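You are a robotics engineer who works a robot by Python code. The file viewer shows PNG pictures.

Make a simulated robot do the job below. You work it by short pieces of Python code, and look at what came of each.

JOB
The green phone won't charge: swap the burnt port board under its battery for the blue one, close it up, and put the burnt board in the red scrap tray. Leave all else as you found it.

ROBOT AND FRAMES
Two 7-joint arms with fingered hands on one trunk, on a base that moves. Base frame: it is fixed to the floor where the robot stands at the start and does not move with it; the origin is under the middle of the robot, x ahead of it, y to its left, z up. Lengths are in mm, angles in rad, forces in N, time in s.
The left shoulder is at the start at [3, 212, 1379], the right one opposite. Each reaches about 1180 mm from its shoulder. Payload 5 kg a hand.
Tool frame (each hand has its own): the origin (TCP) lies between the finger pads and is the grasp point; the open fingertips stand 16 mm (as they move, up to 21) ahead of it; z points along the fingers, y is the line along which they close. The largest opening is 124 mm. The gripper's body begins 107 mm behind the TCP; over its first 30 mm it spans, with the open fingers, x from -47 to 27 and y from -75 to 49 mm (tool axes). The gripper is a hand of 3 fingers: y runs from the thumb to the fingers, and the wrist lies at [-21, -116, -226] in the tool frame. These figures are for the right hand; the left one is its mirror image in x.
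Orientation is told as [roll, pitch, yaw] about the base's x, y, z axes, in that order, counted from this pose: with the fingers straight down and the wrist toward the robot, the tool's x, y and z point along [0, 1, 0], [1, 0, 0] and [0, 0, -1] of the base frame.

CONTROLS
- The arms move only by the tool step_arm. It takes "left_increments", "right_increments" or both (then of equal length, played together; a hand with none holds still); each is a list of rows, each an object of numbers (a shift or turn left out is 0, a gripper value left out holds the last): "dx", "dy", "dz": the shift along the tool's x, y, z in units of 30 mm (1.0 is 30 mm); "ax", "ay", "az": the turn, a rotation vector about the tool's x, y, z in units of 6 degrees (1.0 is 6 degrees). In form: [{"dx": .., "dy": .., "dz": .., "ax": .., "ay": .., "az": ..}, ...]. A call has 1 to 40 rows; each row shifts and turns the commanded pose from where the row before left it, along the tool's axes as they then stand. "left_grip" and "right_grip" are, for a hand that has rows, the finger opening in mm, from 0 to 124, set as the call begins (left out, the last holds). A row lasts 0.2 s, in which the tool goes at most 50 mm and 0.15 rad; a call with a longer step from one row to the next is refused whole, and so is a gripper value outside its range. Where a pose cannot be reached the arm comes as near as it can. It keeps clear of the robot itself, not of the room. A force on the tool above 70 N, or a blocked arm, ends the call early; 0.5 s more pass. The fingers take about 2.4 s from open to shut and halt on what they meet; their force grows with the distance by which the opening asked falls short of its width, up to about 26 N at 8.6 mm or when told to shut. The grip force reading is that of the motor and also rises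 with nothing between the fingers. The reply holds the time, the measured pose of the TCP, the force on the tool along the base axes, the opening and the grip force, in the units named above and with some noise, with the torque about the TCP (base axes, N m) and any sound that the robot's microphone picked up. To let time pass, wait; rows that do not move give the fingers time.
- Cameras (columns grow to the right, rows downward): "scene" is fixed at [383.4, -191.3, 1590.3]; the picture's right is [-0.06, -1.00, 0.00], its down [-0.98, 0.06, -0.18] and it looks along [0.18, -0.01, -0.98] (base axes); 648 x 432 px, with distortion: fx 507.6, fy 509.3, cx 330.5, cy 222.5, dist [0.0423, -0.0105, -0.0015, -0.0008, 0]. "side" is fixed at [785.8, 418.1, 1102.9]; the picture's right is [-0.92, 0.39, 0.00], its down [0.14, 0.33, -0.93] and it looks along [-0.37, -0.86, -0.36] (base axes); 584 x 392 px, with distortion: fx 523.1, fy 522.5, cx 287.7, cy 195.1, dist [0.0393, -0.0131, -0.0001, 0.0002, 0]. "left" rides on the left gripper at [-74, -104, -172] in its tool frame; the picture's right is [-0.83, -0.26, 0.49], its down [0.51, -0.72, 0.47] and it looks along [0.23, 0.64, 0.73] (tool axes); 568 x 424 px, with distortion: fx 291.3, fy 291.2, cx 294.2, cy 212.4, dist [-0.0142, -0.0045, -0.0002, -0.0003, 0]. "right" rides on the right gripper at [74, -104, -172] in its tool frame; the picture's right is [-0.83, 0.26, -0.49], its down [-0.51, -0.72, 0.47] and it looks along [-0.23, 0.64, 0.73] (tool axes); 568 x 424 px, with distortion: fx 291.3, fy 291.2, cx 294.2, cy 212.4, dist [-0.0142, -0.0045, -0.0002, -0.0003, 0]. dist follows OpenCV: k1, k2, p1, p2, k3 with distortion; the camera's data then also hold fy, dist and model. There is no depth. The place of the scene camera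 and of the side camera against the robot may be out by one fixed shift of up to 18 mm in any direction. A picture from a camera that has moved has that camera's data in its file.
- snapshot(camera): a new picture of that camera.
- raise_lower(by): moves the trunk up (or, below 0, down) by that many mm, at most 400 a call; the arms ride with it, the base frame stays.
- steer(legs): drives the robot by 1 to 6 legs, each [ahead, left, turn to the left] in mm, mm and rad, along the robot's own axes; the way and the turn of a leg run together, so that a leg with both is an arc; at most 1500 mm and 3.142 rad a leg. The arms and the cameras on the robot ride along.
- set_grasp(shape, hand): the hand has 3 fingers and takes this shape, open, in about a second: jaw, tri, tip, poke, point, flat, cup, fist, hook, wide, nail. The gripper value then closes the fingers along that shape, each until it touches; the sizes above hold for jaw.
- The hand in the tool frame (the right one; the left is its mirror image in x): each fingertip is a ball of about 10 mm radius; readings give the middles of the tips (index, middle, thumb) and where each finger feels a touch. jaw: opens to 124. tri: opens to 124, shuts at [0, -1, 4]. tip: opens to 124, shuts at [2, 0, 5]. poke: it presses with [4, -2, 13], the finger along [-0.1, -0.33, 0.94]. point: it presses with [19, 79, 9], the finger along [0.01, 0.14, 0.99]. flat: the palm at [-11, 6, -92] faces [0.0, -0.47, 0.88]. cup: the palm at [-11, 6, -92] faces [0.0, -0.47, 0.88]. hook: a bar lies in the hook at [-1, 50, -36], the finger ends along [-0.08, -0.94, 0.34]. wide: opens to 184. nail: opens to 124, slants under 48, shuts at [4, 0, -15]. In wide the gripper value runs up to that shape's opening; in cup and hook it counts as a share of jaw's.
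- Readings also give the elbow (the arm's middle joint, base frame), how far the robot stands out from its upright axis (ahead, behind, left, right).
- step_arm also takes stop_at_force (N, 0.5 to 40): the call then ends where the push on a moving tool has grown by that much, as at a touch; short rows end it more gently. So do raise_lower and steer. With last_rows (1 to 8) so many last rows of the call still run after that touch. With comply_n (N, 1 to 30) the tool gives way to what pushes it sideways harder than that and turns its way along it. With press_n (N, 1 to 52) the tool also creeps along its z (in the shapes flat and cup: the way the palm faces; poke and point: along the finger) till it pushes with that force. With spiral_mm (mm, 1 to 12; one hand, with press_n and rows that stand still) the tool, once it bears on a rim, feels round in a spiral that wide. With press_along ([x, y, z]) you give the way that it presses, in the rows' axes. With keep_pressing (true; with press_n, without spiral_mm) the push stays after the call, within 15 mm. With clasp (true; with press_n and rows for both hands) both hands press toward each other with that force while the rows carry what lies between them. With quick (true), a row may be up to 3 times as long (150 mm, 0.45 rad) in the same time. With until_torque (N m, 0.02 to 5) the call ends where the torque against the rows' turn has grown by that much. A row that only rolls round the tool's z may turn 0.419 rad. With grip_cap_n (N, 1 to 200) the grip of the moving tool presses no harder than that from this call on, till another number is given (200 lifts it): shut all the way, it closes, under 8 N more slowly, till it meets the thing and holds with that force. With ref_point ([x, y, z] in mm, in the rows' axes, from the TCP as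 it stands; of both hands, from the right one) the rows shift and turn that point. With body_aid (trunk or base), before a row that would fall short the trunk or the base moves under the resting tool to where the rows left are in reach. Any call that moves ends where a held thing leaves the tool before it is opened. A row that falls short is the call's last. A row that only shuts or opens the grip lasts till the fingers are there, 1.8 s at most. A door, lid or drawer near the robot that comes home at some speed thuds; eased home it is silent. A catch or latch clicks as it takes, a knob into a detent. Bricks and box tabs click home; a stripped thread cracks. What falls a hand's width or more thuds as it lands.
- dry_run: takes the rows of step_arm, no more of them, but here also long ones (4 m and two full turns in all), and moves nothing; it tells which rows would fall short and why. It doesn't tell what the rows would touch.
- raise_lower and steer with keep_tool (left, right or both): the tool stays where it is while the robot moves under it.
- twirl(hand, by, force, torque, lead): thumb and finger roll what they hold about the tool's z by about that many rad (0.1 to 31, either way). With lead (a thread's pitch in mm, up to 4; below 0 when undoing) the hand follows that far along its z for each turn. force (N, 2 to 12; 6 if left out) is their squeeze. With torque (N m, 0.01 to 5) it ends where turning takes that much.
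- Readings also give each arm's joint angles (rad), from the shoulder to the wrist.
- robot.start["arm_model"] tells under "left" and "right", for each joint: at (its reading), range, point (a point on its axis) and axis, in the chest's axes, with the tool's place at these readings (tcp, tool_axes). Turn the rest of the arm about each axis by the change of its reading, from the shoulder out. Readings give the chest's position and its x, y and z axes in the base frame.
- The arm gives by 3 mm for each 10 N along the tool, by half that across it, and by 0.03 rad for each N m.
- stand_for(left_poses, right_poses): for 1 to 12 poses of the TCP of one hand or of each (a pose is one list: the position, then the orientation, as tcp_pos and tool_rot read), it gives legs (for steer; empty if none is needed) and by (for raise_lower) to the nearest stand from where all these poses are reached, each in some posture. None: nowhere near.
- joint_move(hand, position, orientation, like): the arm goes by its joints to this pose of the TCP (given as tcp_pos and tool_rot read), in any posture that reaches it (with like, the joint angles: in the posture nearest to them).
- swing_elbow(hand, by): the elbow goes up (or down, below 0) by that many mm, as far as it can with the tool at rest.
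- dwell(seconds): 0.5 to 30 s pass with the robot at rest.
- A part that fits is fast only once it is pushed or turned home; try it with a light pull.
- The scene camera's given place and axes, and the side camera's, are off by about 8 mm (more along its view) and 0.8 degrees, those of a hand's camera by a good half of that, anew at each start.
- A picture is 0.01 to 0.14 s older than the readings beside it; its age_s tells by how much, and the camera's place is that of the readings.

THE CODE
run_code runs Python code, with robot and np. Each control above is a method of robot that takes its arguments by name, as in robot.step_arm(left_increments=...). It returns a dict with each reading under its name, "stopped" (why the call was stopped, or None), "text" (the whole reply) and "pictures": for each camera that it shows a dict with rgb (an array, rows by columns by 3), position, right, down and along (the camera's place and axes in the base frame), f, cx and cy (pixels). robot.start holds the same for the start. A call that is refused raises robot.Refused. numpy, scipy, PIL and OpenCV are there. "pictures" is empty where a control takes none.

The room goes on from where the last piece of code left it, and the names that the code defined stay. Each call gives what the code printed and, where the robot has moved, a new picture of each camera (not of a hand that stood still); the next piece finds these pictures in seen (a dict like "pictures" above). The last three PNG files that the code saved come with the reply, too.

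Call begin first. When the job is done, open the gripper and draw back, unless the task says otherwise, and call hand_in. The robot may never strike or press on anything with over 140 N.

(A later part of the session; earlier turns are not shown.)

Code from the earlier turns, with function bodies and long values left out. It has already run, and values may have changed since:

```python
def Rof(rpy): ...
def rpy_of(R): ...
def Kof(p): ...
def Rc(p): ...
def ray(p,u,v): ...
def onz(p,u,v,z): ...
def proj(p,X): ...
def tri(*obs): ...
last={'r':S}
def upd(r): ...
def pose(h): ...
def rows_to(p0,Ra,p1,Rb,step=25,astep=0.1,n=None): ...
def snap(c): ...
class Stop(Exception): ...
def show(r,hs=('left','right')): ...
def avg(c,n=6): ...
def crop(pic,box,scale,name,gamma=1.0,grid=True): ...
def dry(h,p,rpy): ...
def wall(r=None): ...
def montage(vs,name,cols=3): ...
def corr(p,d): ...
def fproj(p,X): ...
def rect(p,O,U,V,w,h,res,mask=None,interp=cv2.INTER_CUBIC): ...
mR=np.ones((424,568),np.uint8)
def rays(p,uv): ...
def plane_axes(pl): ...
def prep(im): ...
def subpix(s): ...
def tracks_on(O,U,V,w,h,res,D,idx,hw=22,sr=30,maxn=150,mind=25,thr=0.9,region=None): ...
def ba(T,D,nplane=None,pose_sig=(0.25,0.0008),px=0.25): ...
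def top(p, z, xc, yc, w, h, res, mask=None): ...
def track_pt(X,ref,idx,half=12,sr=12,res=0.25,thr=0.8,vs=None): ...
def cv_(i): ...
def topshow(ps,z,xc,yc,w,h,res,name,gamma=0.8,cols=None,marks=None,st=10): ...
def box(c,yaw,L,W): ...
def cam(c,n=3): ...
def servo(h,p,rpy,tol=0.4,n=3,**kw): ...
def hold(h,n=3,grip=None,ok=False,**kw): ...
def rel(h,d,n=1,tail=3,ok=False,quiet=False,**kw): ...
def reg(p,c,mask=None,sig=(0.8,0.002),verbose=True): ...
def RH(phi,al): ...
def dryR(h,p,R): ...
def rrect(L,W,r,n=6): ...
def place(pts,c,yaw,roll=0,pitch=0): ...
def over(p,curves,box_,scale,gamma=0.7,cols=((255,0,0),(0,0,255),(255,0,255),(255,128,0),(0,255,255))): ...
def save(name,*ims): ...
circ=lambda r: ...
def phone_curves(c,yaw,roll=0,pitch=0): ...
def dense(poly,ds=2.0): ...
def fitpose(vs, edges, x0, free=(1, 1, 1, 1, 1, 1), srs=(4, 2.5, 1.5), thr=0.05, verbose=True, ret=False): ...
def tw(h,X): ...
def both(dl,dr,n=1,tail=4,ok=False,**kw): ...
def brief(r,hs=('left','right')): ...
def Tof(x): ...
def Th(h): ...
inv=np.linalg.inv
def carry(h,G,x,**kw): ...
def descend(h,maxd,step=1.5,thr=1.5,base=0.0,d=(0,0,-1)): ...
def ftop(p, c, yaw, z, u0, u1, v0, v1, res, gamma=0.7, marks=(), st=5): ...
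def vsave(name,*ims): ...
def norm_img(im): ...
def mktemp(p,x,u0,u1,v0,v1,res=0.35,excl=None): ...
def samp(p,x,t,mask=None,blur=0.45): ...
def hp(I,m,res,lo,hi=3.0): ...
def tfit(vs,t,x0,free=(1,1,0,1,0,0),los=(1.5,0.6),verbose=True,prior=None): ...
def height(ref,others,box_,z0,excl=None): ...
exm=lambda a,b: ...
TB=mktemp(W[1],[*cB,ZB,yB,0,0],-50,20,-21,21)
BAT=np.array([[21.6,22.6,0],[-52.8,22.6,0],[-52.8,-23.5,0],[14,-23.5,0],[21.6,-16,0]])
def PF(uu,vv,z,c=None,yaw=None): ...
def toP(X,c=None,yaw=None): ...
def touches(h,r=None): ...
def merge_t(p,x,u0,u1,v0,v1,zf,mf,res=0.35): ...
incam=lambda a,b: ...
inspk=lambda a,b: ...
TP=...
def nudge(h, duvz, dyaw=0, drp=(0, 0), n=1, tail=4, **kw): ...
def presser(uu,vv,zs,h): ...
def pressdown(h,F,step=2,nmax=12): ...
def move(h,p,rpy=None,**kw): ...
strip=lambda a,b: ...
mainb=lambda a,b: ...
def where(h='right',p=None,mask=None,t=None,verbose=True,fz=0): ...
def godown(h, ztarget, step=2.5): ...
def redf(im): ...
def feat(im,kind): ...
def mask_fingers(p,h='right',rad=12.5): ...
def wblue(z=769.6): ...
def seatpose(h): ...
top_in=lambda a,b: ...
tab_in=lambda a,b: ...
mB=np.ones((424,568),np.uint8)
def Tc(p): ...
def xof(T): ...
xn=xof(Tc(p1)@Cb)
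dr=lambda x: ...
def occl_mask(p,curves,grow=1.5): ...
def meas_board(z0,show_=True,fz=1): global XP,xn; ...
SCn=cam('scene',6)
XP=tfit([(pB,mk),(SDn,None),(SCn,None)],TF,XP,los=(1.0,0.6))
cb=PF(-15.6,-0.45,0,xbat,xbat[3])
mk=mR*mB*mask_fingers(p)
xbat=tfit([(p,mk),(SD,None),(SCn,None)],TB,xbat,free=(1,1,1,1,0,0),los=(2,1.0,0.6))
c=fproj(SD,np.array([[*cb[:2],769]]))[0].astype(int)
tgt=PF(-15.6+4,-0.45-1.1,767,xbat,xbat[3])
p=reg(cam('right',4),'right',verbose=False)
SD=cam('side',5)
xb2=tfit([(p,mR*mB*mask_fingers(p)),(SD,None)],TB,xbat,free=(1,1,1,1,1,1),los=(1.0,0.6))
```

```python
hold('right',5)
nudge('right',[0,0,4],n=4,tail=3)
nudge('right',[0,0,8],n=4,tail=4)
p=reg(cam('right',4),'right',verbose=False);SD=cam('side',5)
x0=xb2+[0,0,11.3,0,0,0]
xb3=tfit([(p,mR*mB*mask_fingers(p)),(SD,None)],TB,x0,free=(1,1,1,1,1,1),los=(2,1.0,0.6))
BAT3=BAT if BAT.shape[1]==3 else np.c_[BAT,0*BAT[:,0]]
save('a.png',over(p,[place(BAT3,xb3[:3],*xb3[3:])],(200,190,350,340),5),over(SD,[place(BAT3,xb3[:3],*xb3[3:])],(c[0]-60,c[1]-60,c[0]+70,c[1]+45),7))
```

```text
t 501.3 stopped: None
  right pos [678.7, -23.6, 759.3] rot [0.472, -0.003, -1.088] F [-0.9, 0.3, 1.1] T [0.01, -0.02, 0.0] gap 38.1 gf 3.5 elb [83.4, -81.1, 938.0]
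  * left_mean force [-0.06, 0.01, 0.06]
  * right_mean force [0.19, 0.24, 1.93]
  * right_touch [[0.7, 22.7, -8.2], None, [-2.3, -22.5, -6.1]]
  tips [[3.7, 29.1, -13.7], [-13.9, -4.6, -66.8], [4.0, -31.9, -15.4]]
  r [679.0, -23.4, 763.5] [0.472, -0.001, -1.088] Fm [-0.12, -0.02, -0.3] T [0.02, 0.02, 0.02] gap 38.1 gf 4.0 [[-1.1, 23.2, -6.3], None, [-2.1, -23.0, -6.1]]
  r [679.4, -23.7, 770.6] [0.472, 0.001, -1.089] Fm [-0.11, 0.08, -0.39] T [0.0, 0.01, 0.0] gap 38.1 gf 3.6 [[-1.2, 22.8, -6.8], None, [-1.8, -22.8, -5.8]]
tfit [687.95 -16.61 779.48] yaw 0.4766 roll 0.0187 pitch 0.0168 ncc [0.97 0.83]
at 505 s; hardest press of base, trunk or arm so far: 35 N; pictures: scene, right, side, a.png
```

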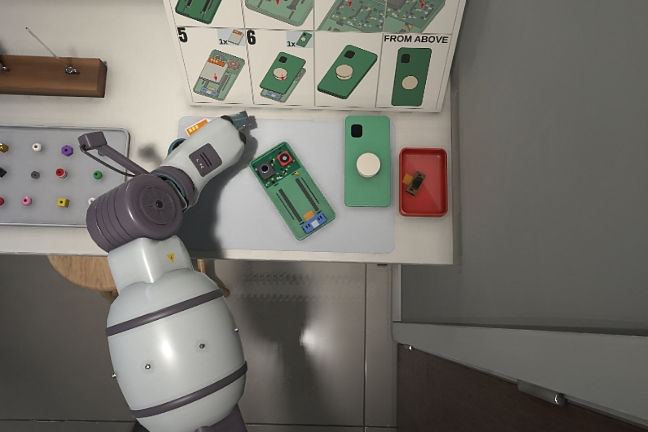

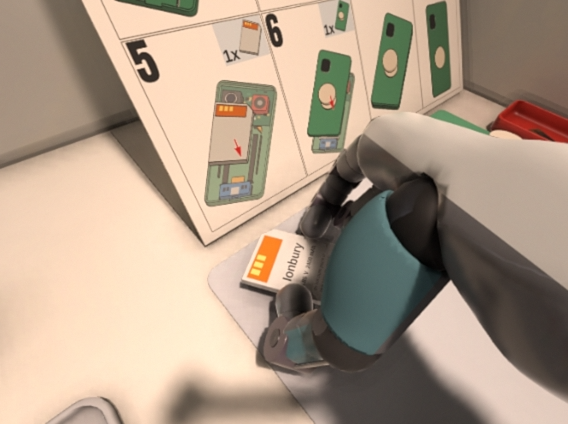

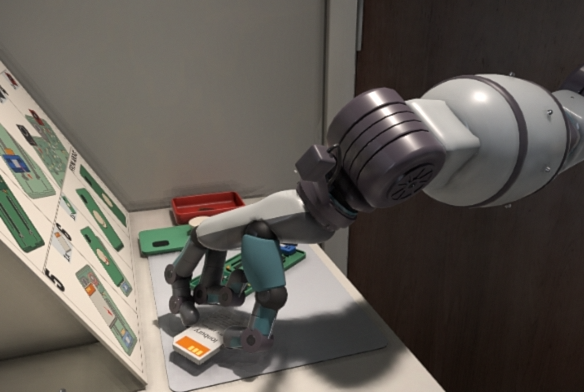

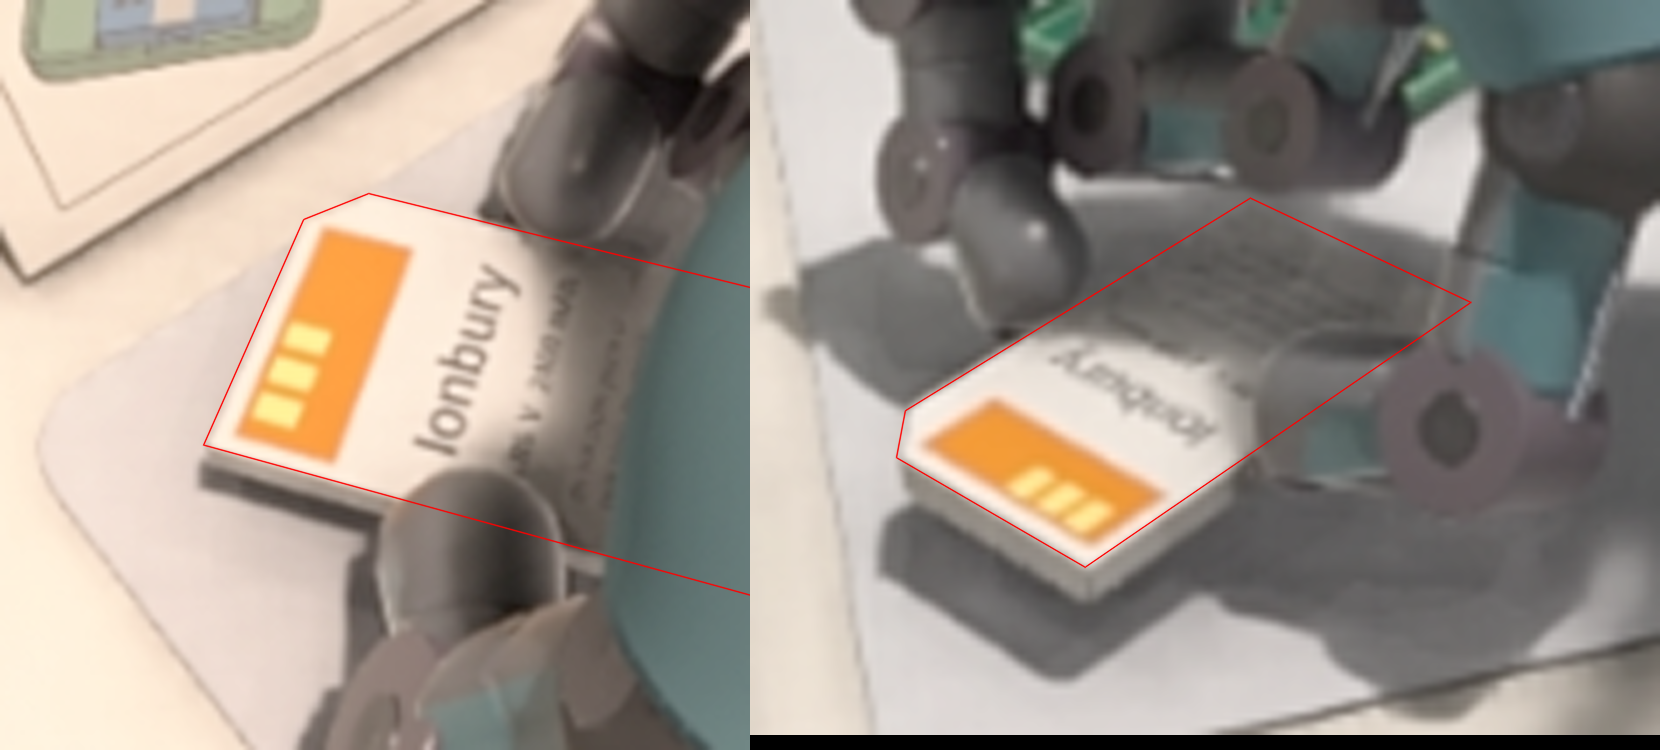

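```python
Cbat=inv(Tc(p))@Tof(xb3)
G=inv(Th('right'))@Tof(xb3)
carry('right',G,np.r_[xb3[:2],795,xb3[3],0.01,0.01],step=6,quiet=True)
carry('right',G,np.r_[XP[:2],795,XP[3],0.006,0.008],step=8,tail=3)
print(wall())
def meas_bat(show_=True):
    global XP,xn
    p=reg(cam('right',4),'right',verbose=False);SD=cam('side',5);SC=cam('scene',5)
    xn=xof(Tc(p)@Cbat)
    oc=lambda q:occl_mask(q,[place(e,xn[:3],xn[3]) for e in (BAT3,BAT3-[0,0,7])],2)
    mf=mR*mB*mask_fingers(p)
    xf=tfit([(p,mf*oc(p))],TP,XP,los=(1.0,0.6));xs=tfit([(SC,oc(SC))],TP,XP,los=(1.0,));xd=tfit([(SD,oc(SD))],TP,XP,los=(1.0,))
    x3=tfit([(p,mf),(SD,None)],TB,xn,free=(1,1,1,1,1,1),los=(1.0,0.7))
    x1=tfit([(p,mf)],TB,x3,los=(0.5,),verbose=False);x4=tfit([(SD,None)],TB,x3,los=(0.8,),verbose=False)
    XP=xf
    e=toP(x1[:3],xf,xf[3])[0]-[0,0,773.0];e2=toP(x4[:3],xd,xd[3])[0]-[0,0,773.0]
    print('ERR hand cam',e,'yaw %.4f'%(x1[3]-xf[3]),'| side',e2,'yaw %.4f'%(x4[3]-xd[3]))
    if show_:
        se=[place(BAT3,[*xf[:2],773.0],xf[3])]
        c=fproj(SD,PF(-15,0,775,xf,xf[3])[None])[0].astype(int)
        save('a.png',over(p,se,(150,190,340,340),5),over(SD,se,(c[0]-70,c[1]-45,c[0]+65,c[1]+50),7,0.6))
    return e,x1[3]-xf[3],p,x1
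r=meas_bat()
```

```text
t 512.1 stopped: None
  right pos [578.9, -161.2, 784.2] rot [0.476, -0.012, -1.039] F [-0.1, -0.2, -0.4] T [0.0, 0.02, -0.02] gap 38.1 gf 3.8 elb [-24.0, -192.4, 962.9]
  * left_mean force [0.03, 0.1, -0.41]
  * right_mean force [-0.03, 0.24, -0.29]
  * right_touch [[-1.1, 22.1, -6.3], None, [-2.4, -22.6, -6.7]]
70.44
tfit [ 586.41 -154.89  765.55] yaw 0.5204 roll 0.0000 pitch 0.0000 ncc [0.97]
tfit [ 586.48 -154.82  765.55] yaw 0.5230 roll 0.0000 pitch 0.0000 ncc [0.96]
tfit [ 585.99 -155.34  765.55] yaw 0.5191 roll 0.0000 pitch 0.0000 ncc [0.75]
tfit [ 586.61 -155.15  792.59] yaw 0.5280 roll 0.0061 pitch 0.0008 ncc [0.98 0.62]
ERR hand cam [ 0.06 -0.37 19.59] yaw 0.0121 | side [ 0.68 -0.2  19.59] yaw 0.0026
at 512 s; hardest press of base, trunk or arm so far: 35 N; pictures: scene, right, side, a.png
```

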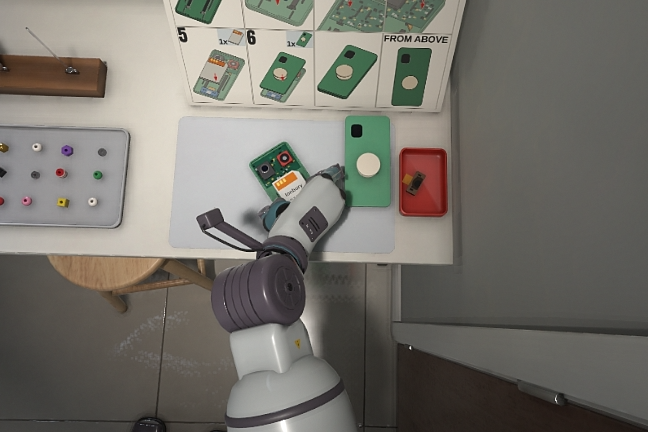

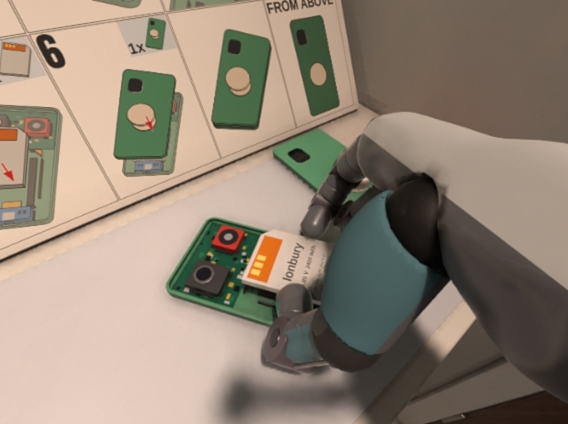

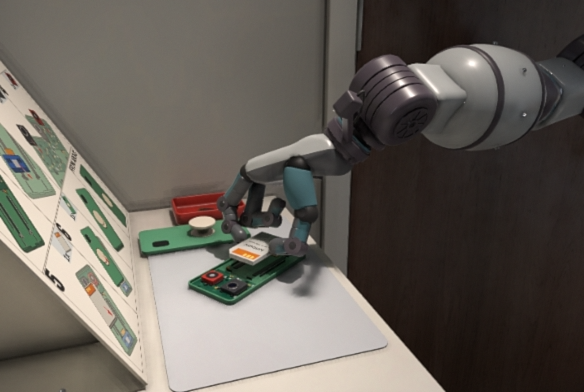

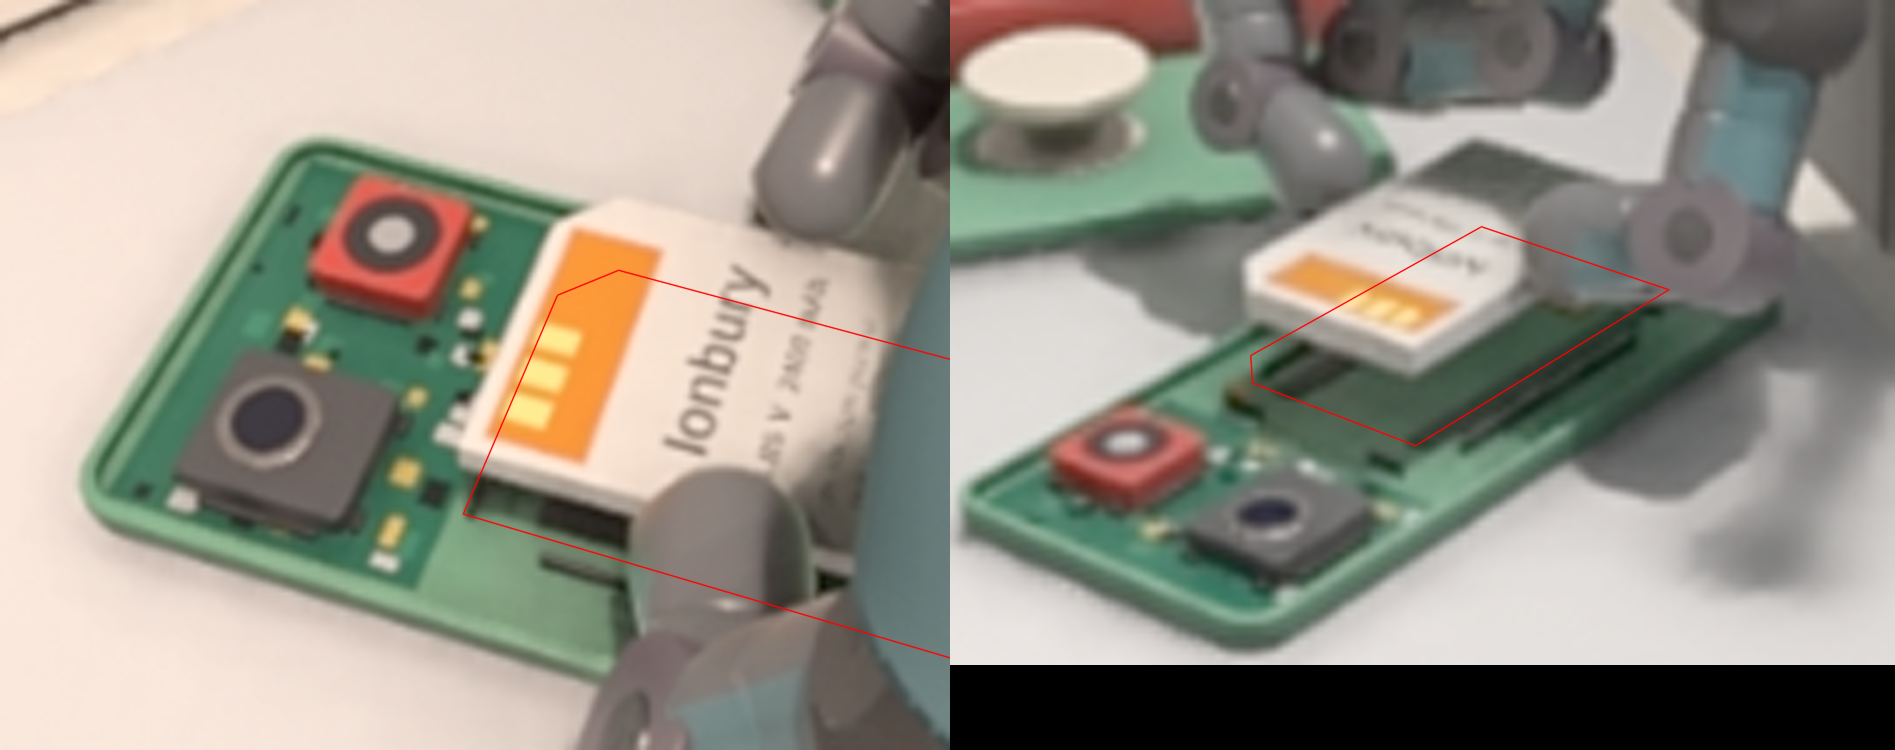

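```python
nudge('right',[-0.2,0.3,-12.0],dyaw=-0.008,n=6,tail=5)
r=meas_bat();print(wall())
```

```text
r [577.5, -162.6, 772.1] [0.475, -0.012, -1.047] Fm [-0.12, -0.35, -0.48] T [-0.03, -0.01, -0.01] gap 38.1 gf 3.9 [[-2.3, 23.1, -7.3], None, [-1.9, -22.2, -5.5]]
tfit [ 586.29 -155.05  765.55] yaw 0.5222 roll 0.0000 pitch 0.0000 ncc [0.97]
tfit [ 586.45 -154.77  765.55] yaw 0.5221 roll 0.0000 pitch 0.0000 ncc [0.95]
tfit [ 585.99 -155.37  765.55] yaw 0.5197 roll 0.0000 pitch 0.0000 ncc [0.77]
tfit [ 586.27 -155.15  780.65] yaw 0.5193 roll 0.0053 pitch 0.0114 ncc [0.98 0.63]
ERR hand cam [-0.08 -0.06  7.65] yaw -0.0007 | side [ 0.4  -0.03  7.65] yaw -0.0100
72.93200000000002
at 514 s; hardest press of base, trunk or arm so far: 35 N; pictures: scene, right, side, a.png
```

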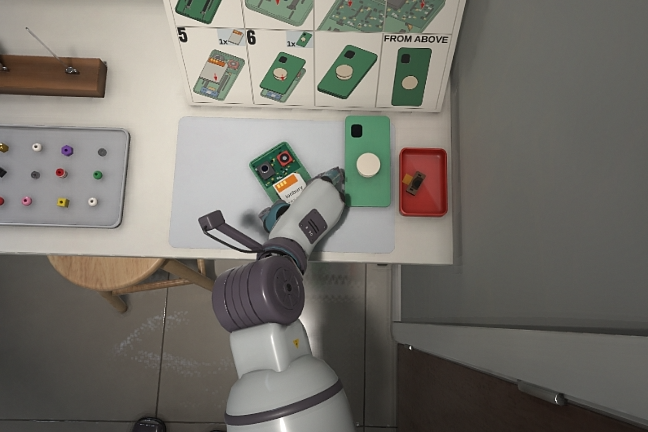

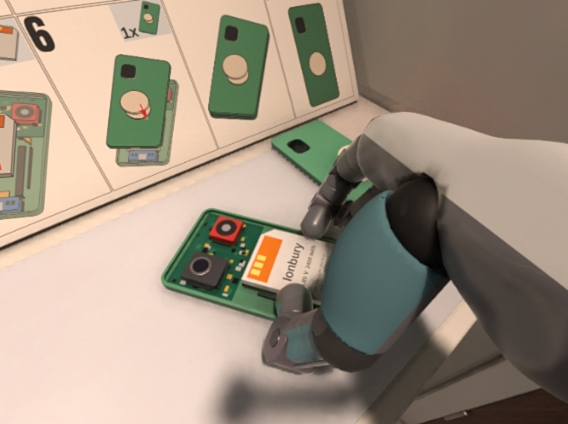

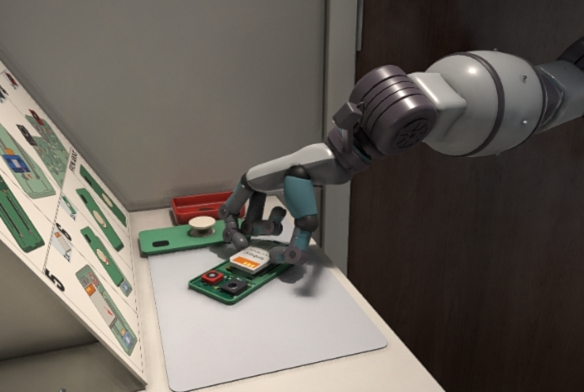

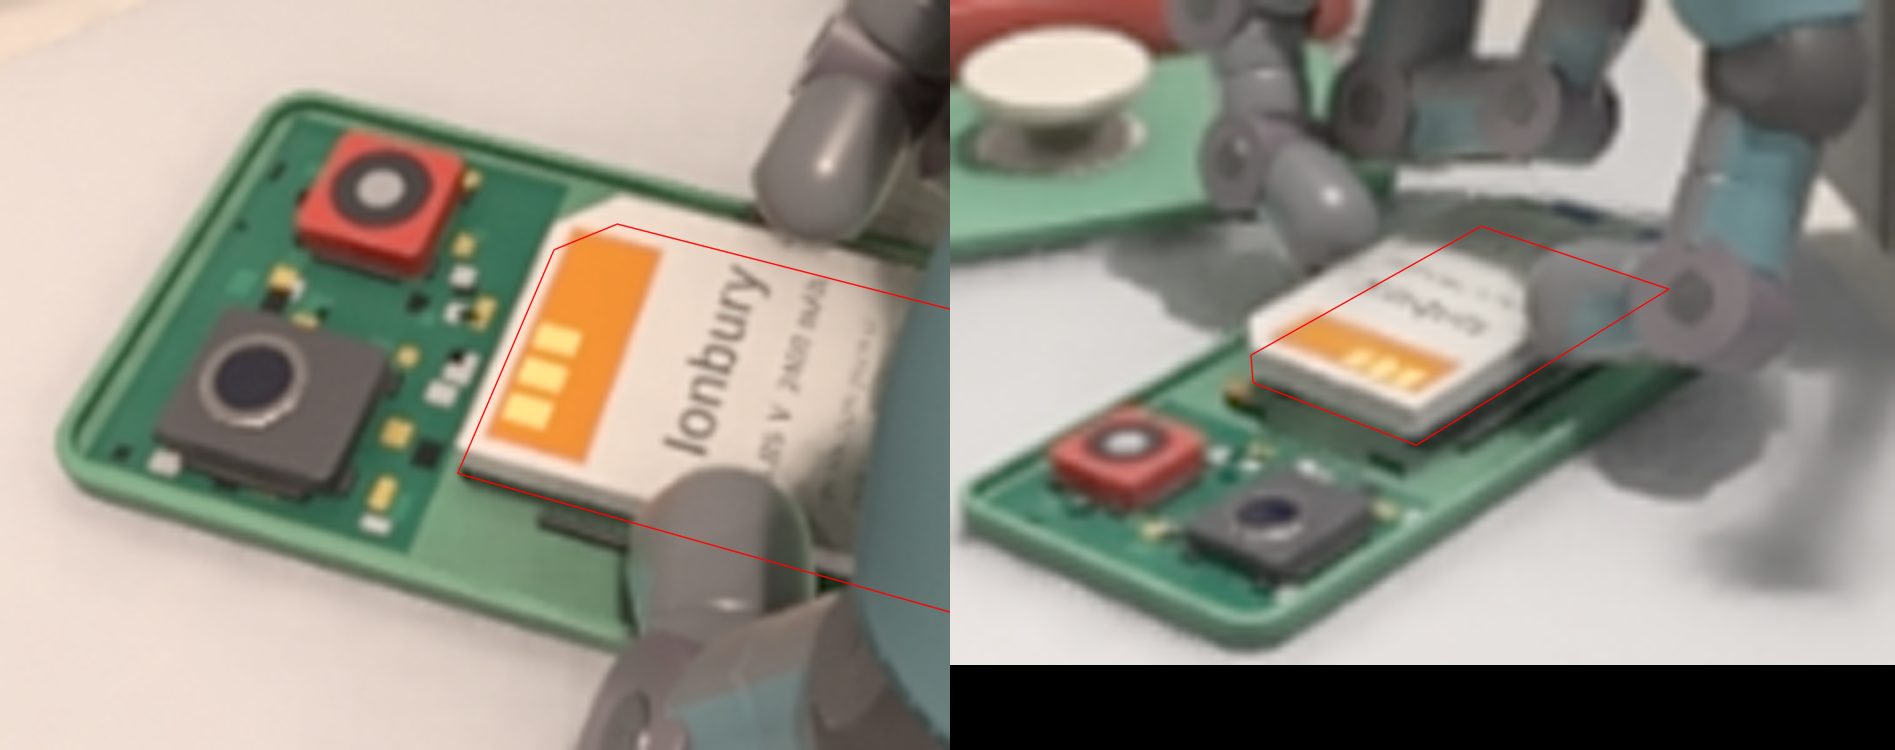

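```python
nudge('right',[0,0,-4.0],n=4,tail=5)
r=meas_bat();print(wall())
```

```text
r [577.1, -162.0, 768.8] [0.475, -0.012, -1.047] Fm [-0.03, -0.02, -0.3] T [0.03, -0.02, 0.01] gap 38.1 gf 3.4 [[-1.5, 22.9, -7.5], None, [-1.7, -23.1, -6.1]]
tfit [ 586.41 -155.01  765.55] yaw 0.5213 roll 0.0000 pitch 0.0000 ncc [0.97]
tfit [ 586.46 -154.79  765.55] yaw 0.5225 roll 0.0000 pitch 0.0000 ncc [0.95]
tfit [ 585.99 -155.31  765.55] yaw 0.5185 roll 0.0000 pitch 0.0000 ncc [0.8]
tfit [ 585.51 -155.32  776.68] yaw 0.5183 roll 0.0004 pitch 0.0187 ncc [0.98 0.65]
ERR hand cam [-0.96  0.21  3.68] yaw -0.0035 | side [-0.41  0.12  3.68] yaw -0.0035
73.16000000000003
at 516 s; hardest press of base, trunk or arm so far: 35 N; pictures: scene, right, side, a.png
```

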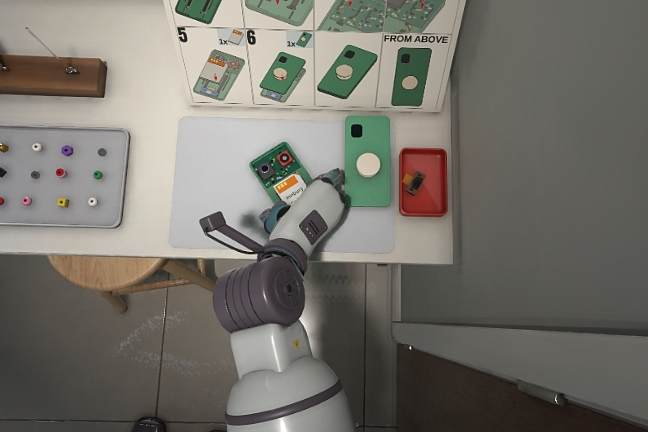

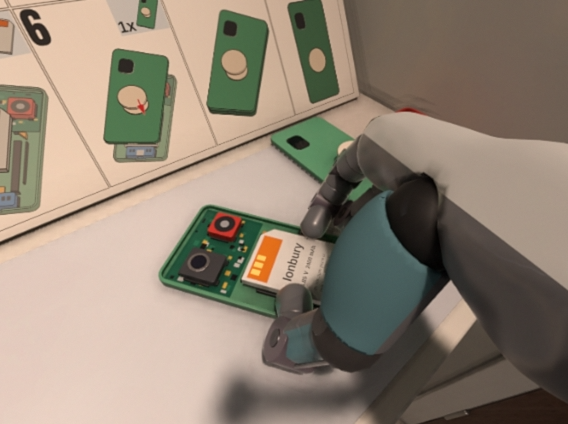

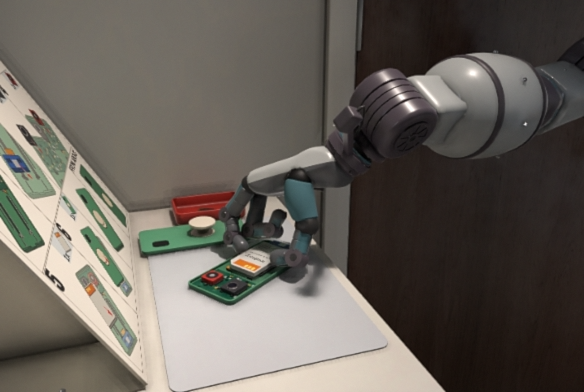

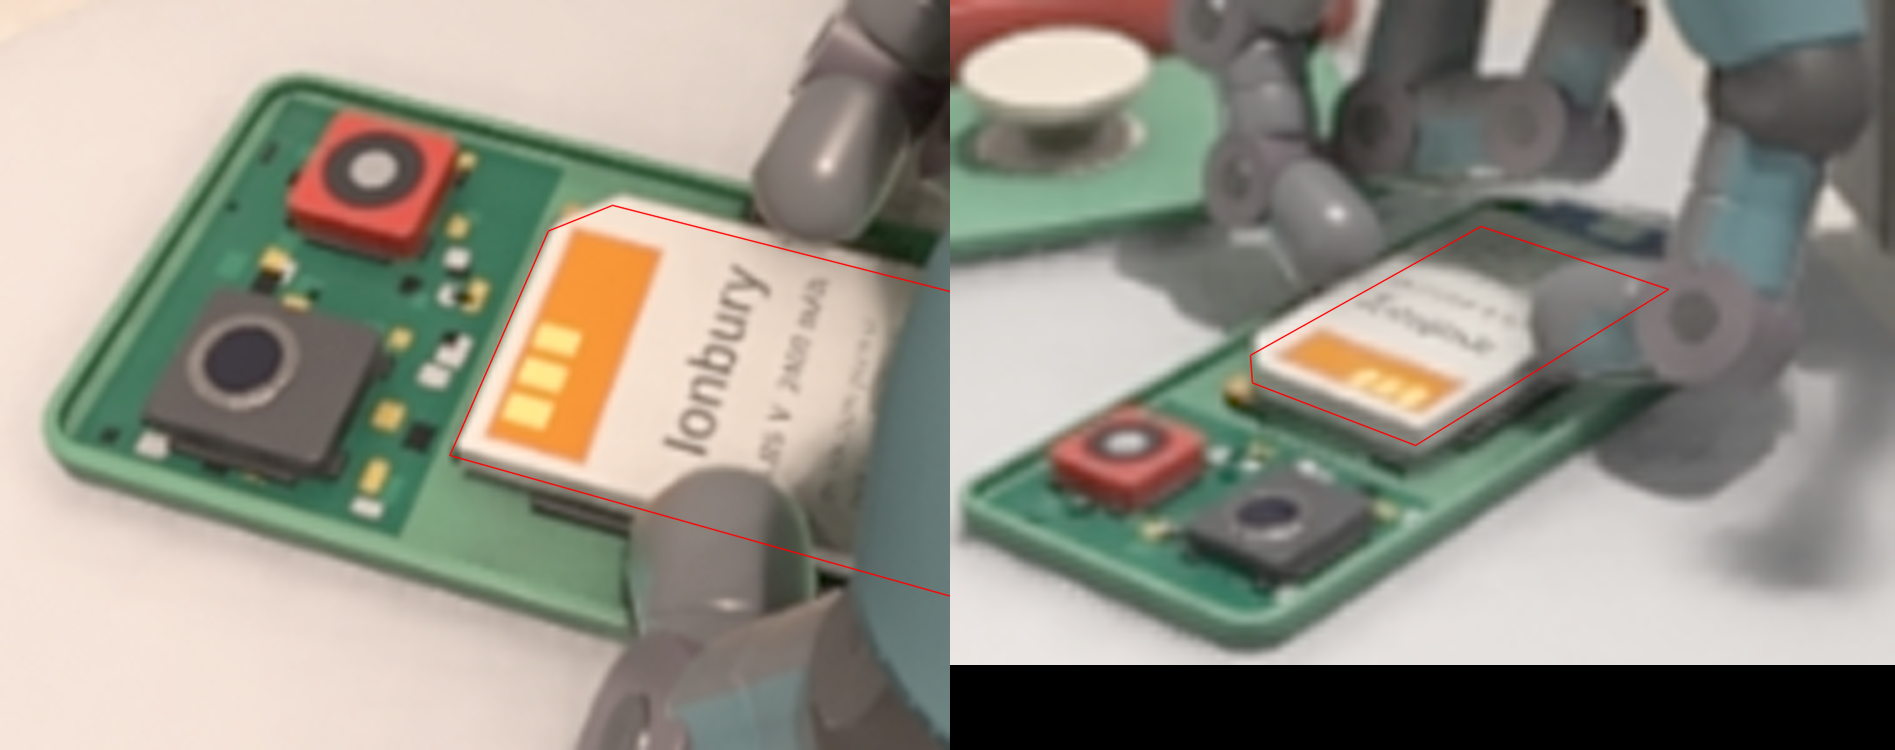

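```python
nudge('right',[0.8,-0.1,-1.2],dyaw=0.002,n=2,tail=6)
r=meas_bat();print(wall())
```

```text
r [577.5, -162.8, 767.5] [0.475, -0.012, -1.047] Fm [-0.04, 0.12, -0.47] T [0.01, 0.02, 0.02] gap 38.1 gf 3.4 [[-1.3, 23.1, -6.8], None, [-1.9, -22.5, -5.8]]
tfit [ 586.4  -154.94  765.55] yaw 0.5211 roll 0.0000 pitch 0.0000 ncc [0.97]
tfit [ 586.47 -154.8   765.55] yaw 0.5227 roll 0.0000 pitch 0.0000 ncc [0.95]
tfit [ 586.   -155.43  765.55] yaw 0.5207 roll 0.0000 pitch 0.0000 ncc [0.79]
tfit [ 586.59 -154.31  775.57] yaw 0.5182 roll 0.0031 pitch 0.0195 ncc [0.98 0.65]
ERR hand cam [0.46 0.5  2.57] yaw -0.0037 | side [1.1  0.53 2.57] yaw -0.0061
78.03399999999999
at 518 s; hardest press of base, trunk or arm so far: 35 N; pictures: scene, side, a.png
```

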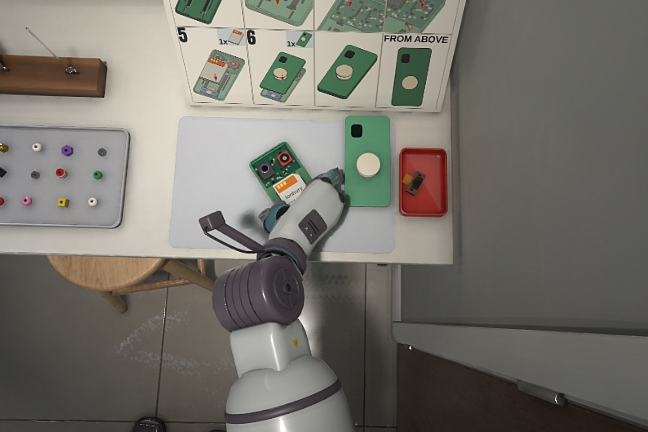

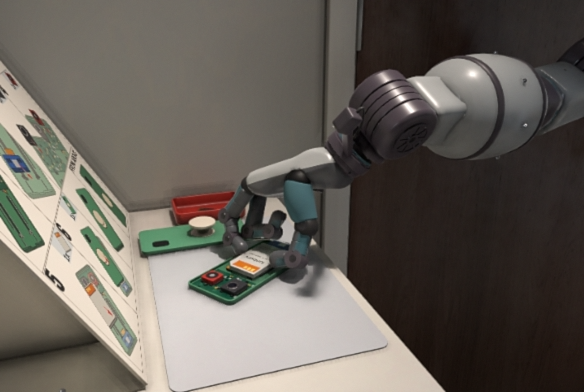

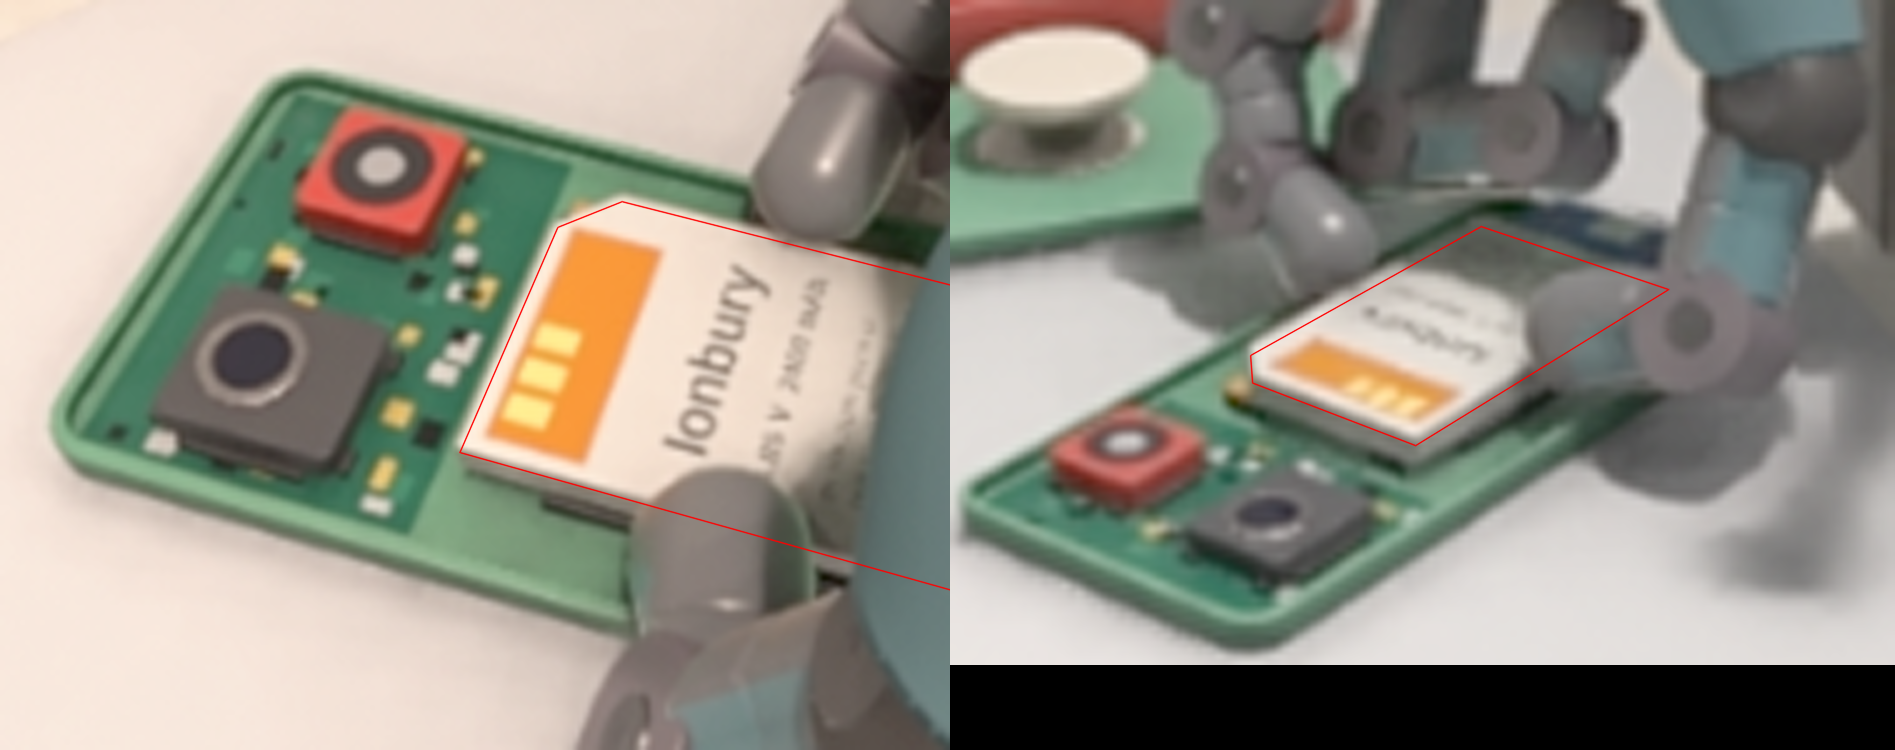

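```python
nudge('right',[-0.45,-0.35,-1.2],dyaw=0.002,n=2,tail=6)
r=meas_bat();print(wall())
```

```text
r [578.5, -162.6, 765.6] [0.475, -0.012, -1.047] Fm [-0.23, 0.34, -0.39] T [0.01, 0.03, 0.02] gap 38.1 gf 3.3 [[-1.6, 23.3, -7.1], None, [-2.3, -23.0, -5.4]]
tfit [ 586.38 -154.95  765.55] yaw 0.5207 roll 0.0000 pitch 0.0000 ncc [0.97]
tfit [ 586.46 -154.79  765.55] yaw 0.5223 roll 0.0000 pitch 0.0000 ncc [0.95]
tfit [ 585.99 -155.39  765.55] yaw 0.5194 roll 0.0000 pitch 0.0000 ncc [0.8]
tfit [ 586.49 -155.34  774.55] yaw 0.5173 roll 0.0033 pitch 0.0120 ncc [0.98 0.64]
ERR hand cam [-0.12 -0.36  1.55] yaw -0.0033 | side [ 0.48 -0.3   1.55] yaw -0.0096
78.03399999999999
at 520 s; hardest press of base, trunk or arm so far: 35 N; pictures: scene, side, a.png
```

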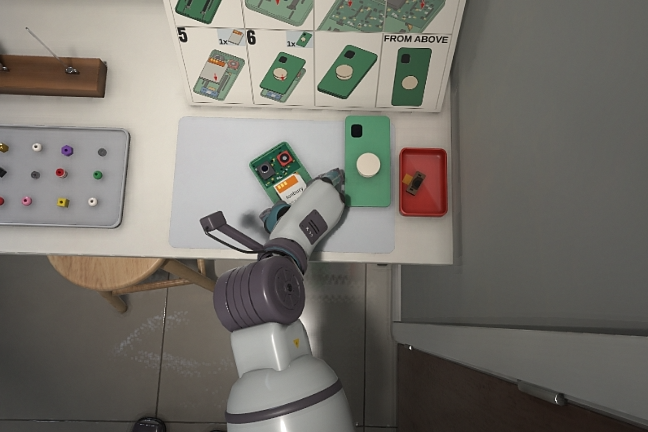

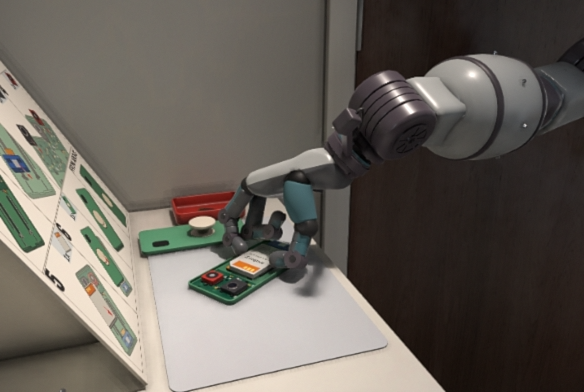

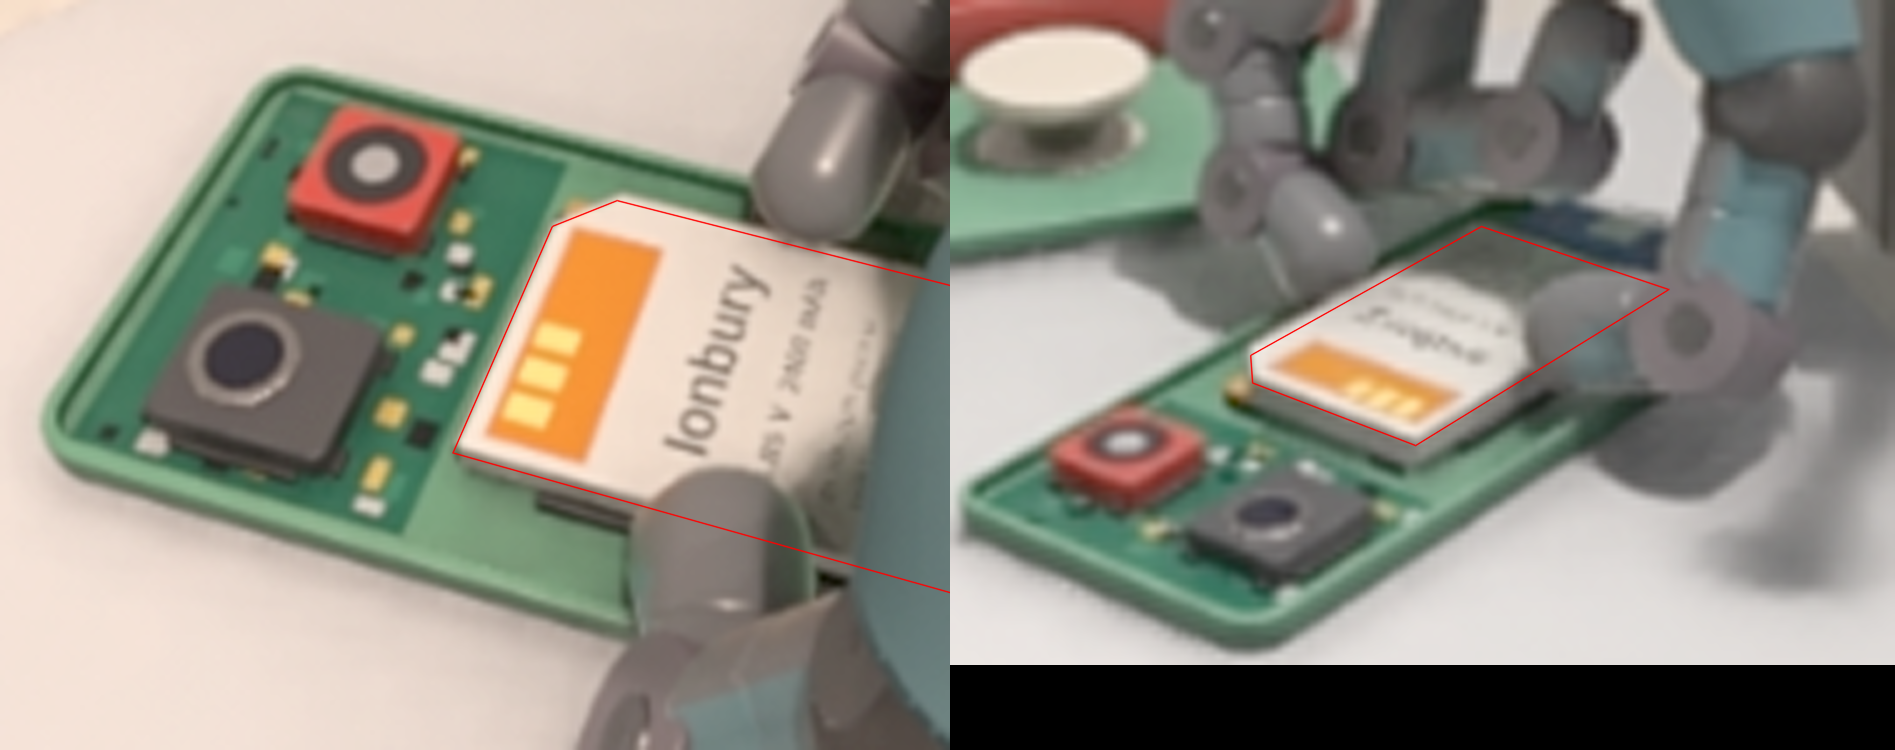

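```python
nudge('right',[0,0.2,-1.3],n=2,tail=6)
r=meas_bat();print(wall())
```

```text
r [578.6, -162.5, 763.8] [0.475, -0.012, -1.047] Fm [0.28, -0.13, 0.99] T [0.08, 0.04, 0.02] gap 38.3 gf 2.4 [[-1.4, 22.7, -6.8], None, [-2.3, -22.8, -5.4]]
tfit [ 586.39 -155.15  765.55] yaw 0.5221 roll 0.0000 pitch 0.0000 ncc [0.97]
tfit [ 586.56 -154.92  765.55] yaw 0.5225 roll 0.0000 pitch 0.0000 ncc [0.95]
tfit [ 586.07 -155.48  765.55] yaw 0.5186 roll 0.0000 pitch 0.0000 ncc [0.81]
tfit [ 586.46 -155.46  773.87] yaw 0.5166 roll 0.0113 pitch 0.0069 ncc [0.99 0.64]
ERR hand cam [-0.11 -0.25  0.87] yaw -0.0055 | side [ 0.38 -0.33  0.87] yaw -0.0095
78.03399999999999
at 521 s; hardest press of base, trunk or arm so far: 35 N; pictures: scene, side, a.png
```

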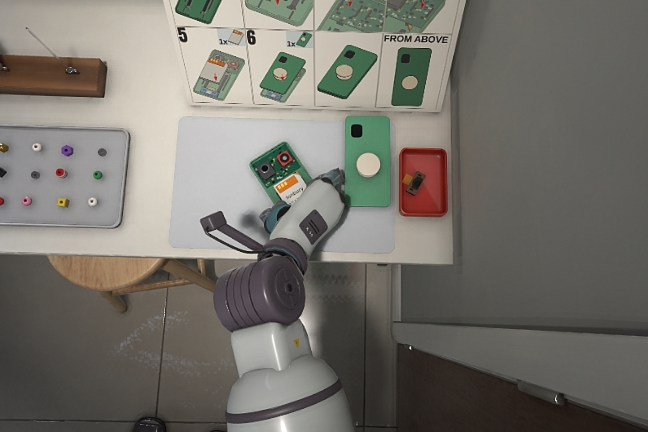

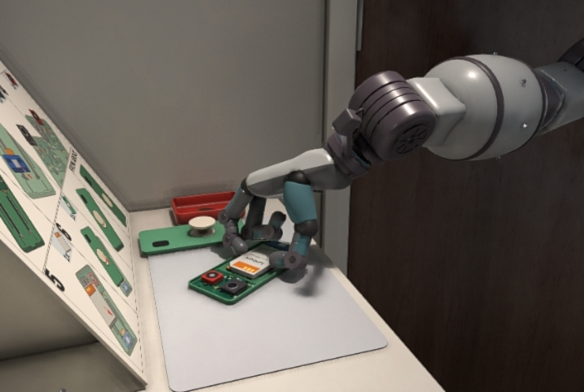

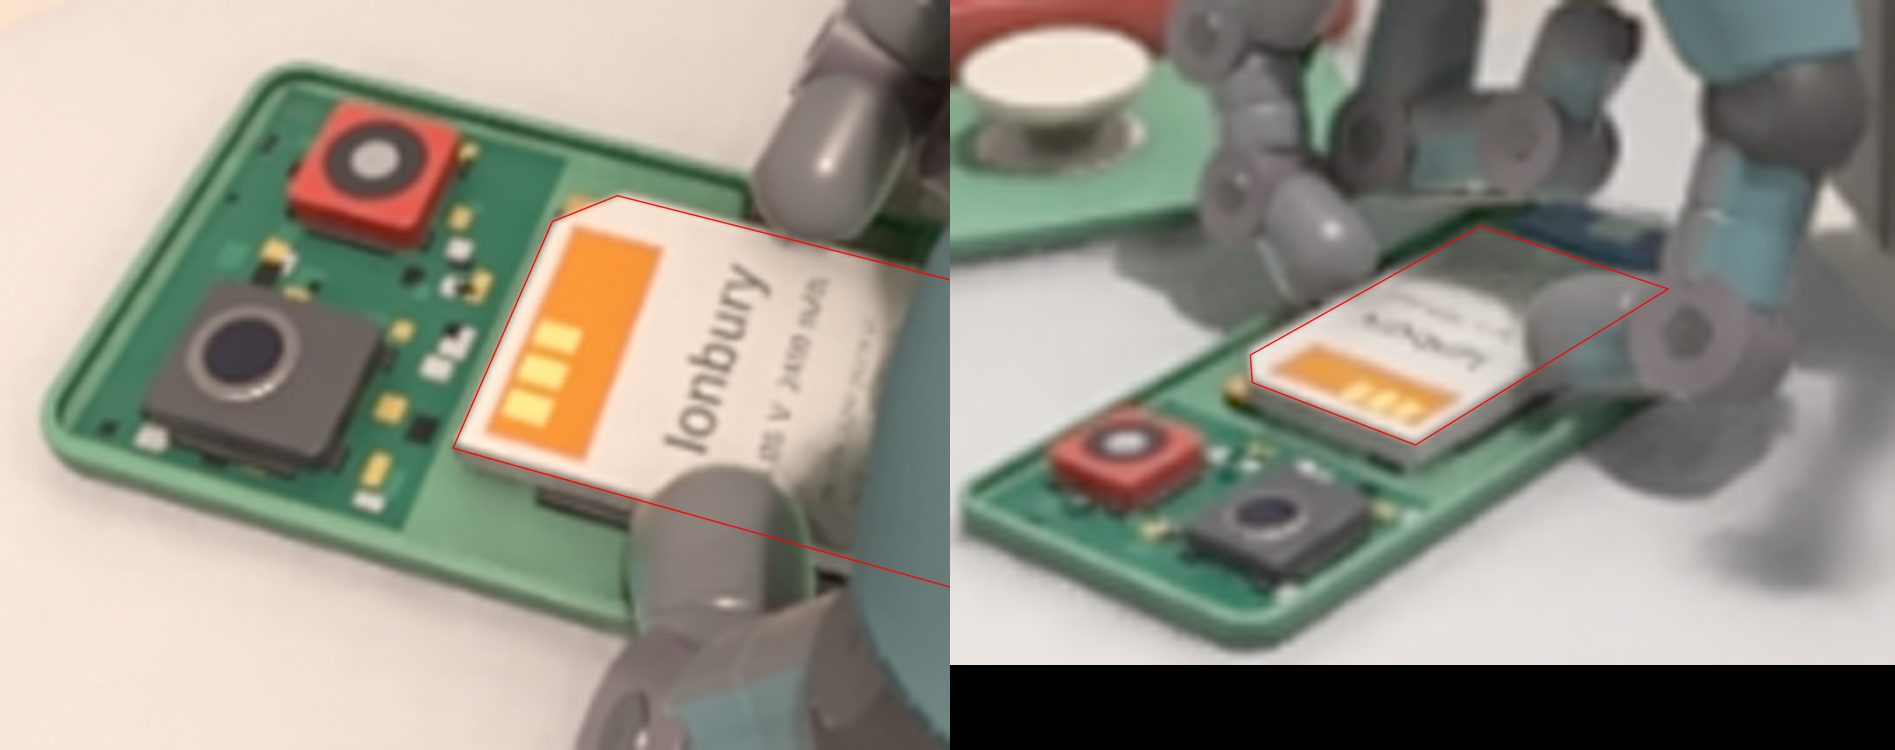

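```python
nudge('right',[0,0.1,-1.2],n=2,tail=6)
r=meas_bat();print(wall())
```

```text
r [578.3, -162.5, 763.5] [0.476, -0.011, -1.05] Fm [0.16, 0.44, 4.43] T [0.07, 0.03, -0.06] gap 38.2 gf 8.1 [[-1.1, 23.1, -5.7], None, [-2.2, -24.3, -6.3]]
tfit [ 586.4  -155.15  765.55] yaw 0.5231 roll 0.0000 pitch 0.0000 ncc [0.97]
tfit [ 586.56 -154.92  765.55] yaw 0.5229 roll 0.0000 pitch 0.0000 ncc [0.95]
tfit [ 586.13 -155.58  765.55] yaw 0.5220 roll 0.0000 pitch 0.0000 ncc [0.8]
tfit [ 586.5  -155.29  773.55] yaw 0.5227 roll 0.0156 pitch 0.0132 ncc [0.99 0.65]
ERR hand cam [-0.   -0.14  0.55] yaw 0.0011 | side [ 0.5  -0.05  0.55] yaw -0.0093
76.98700000000002
at 523 s; hardest press of base, trunk or arm so far: 35 N; pictures: scene, side, a.png
```

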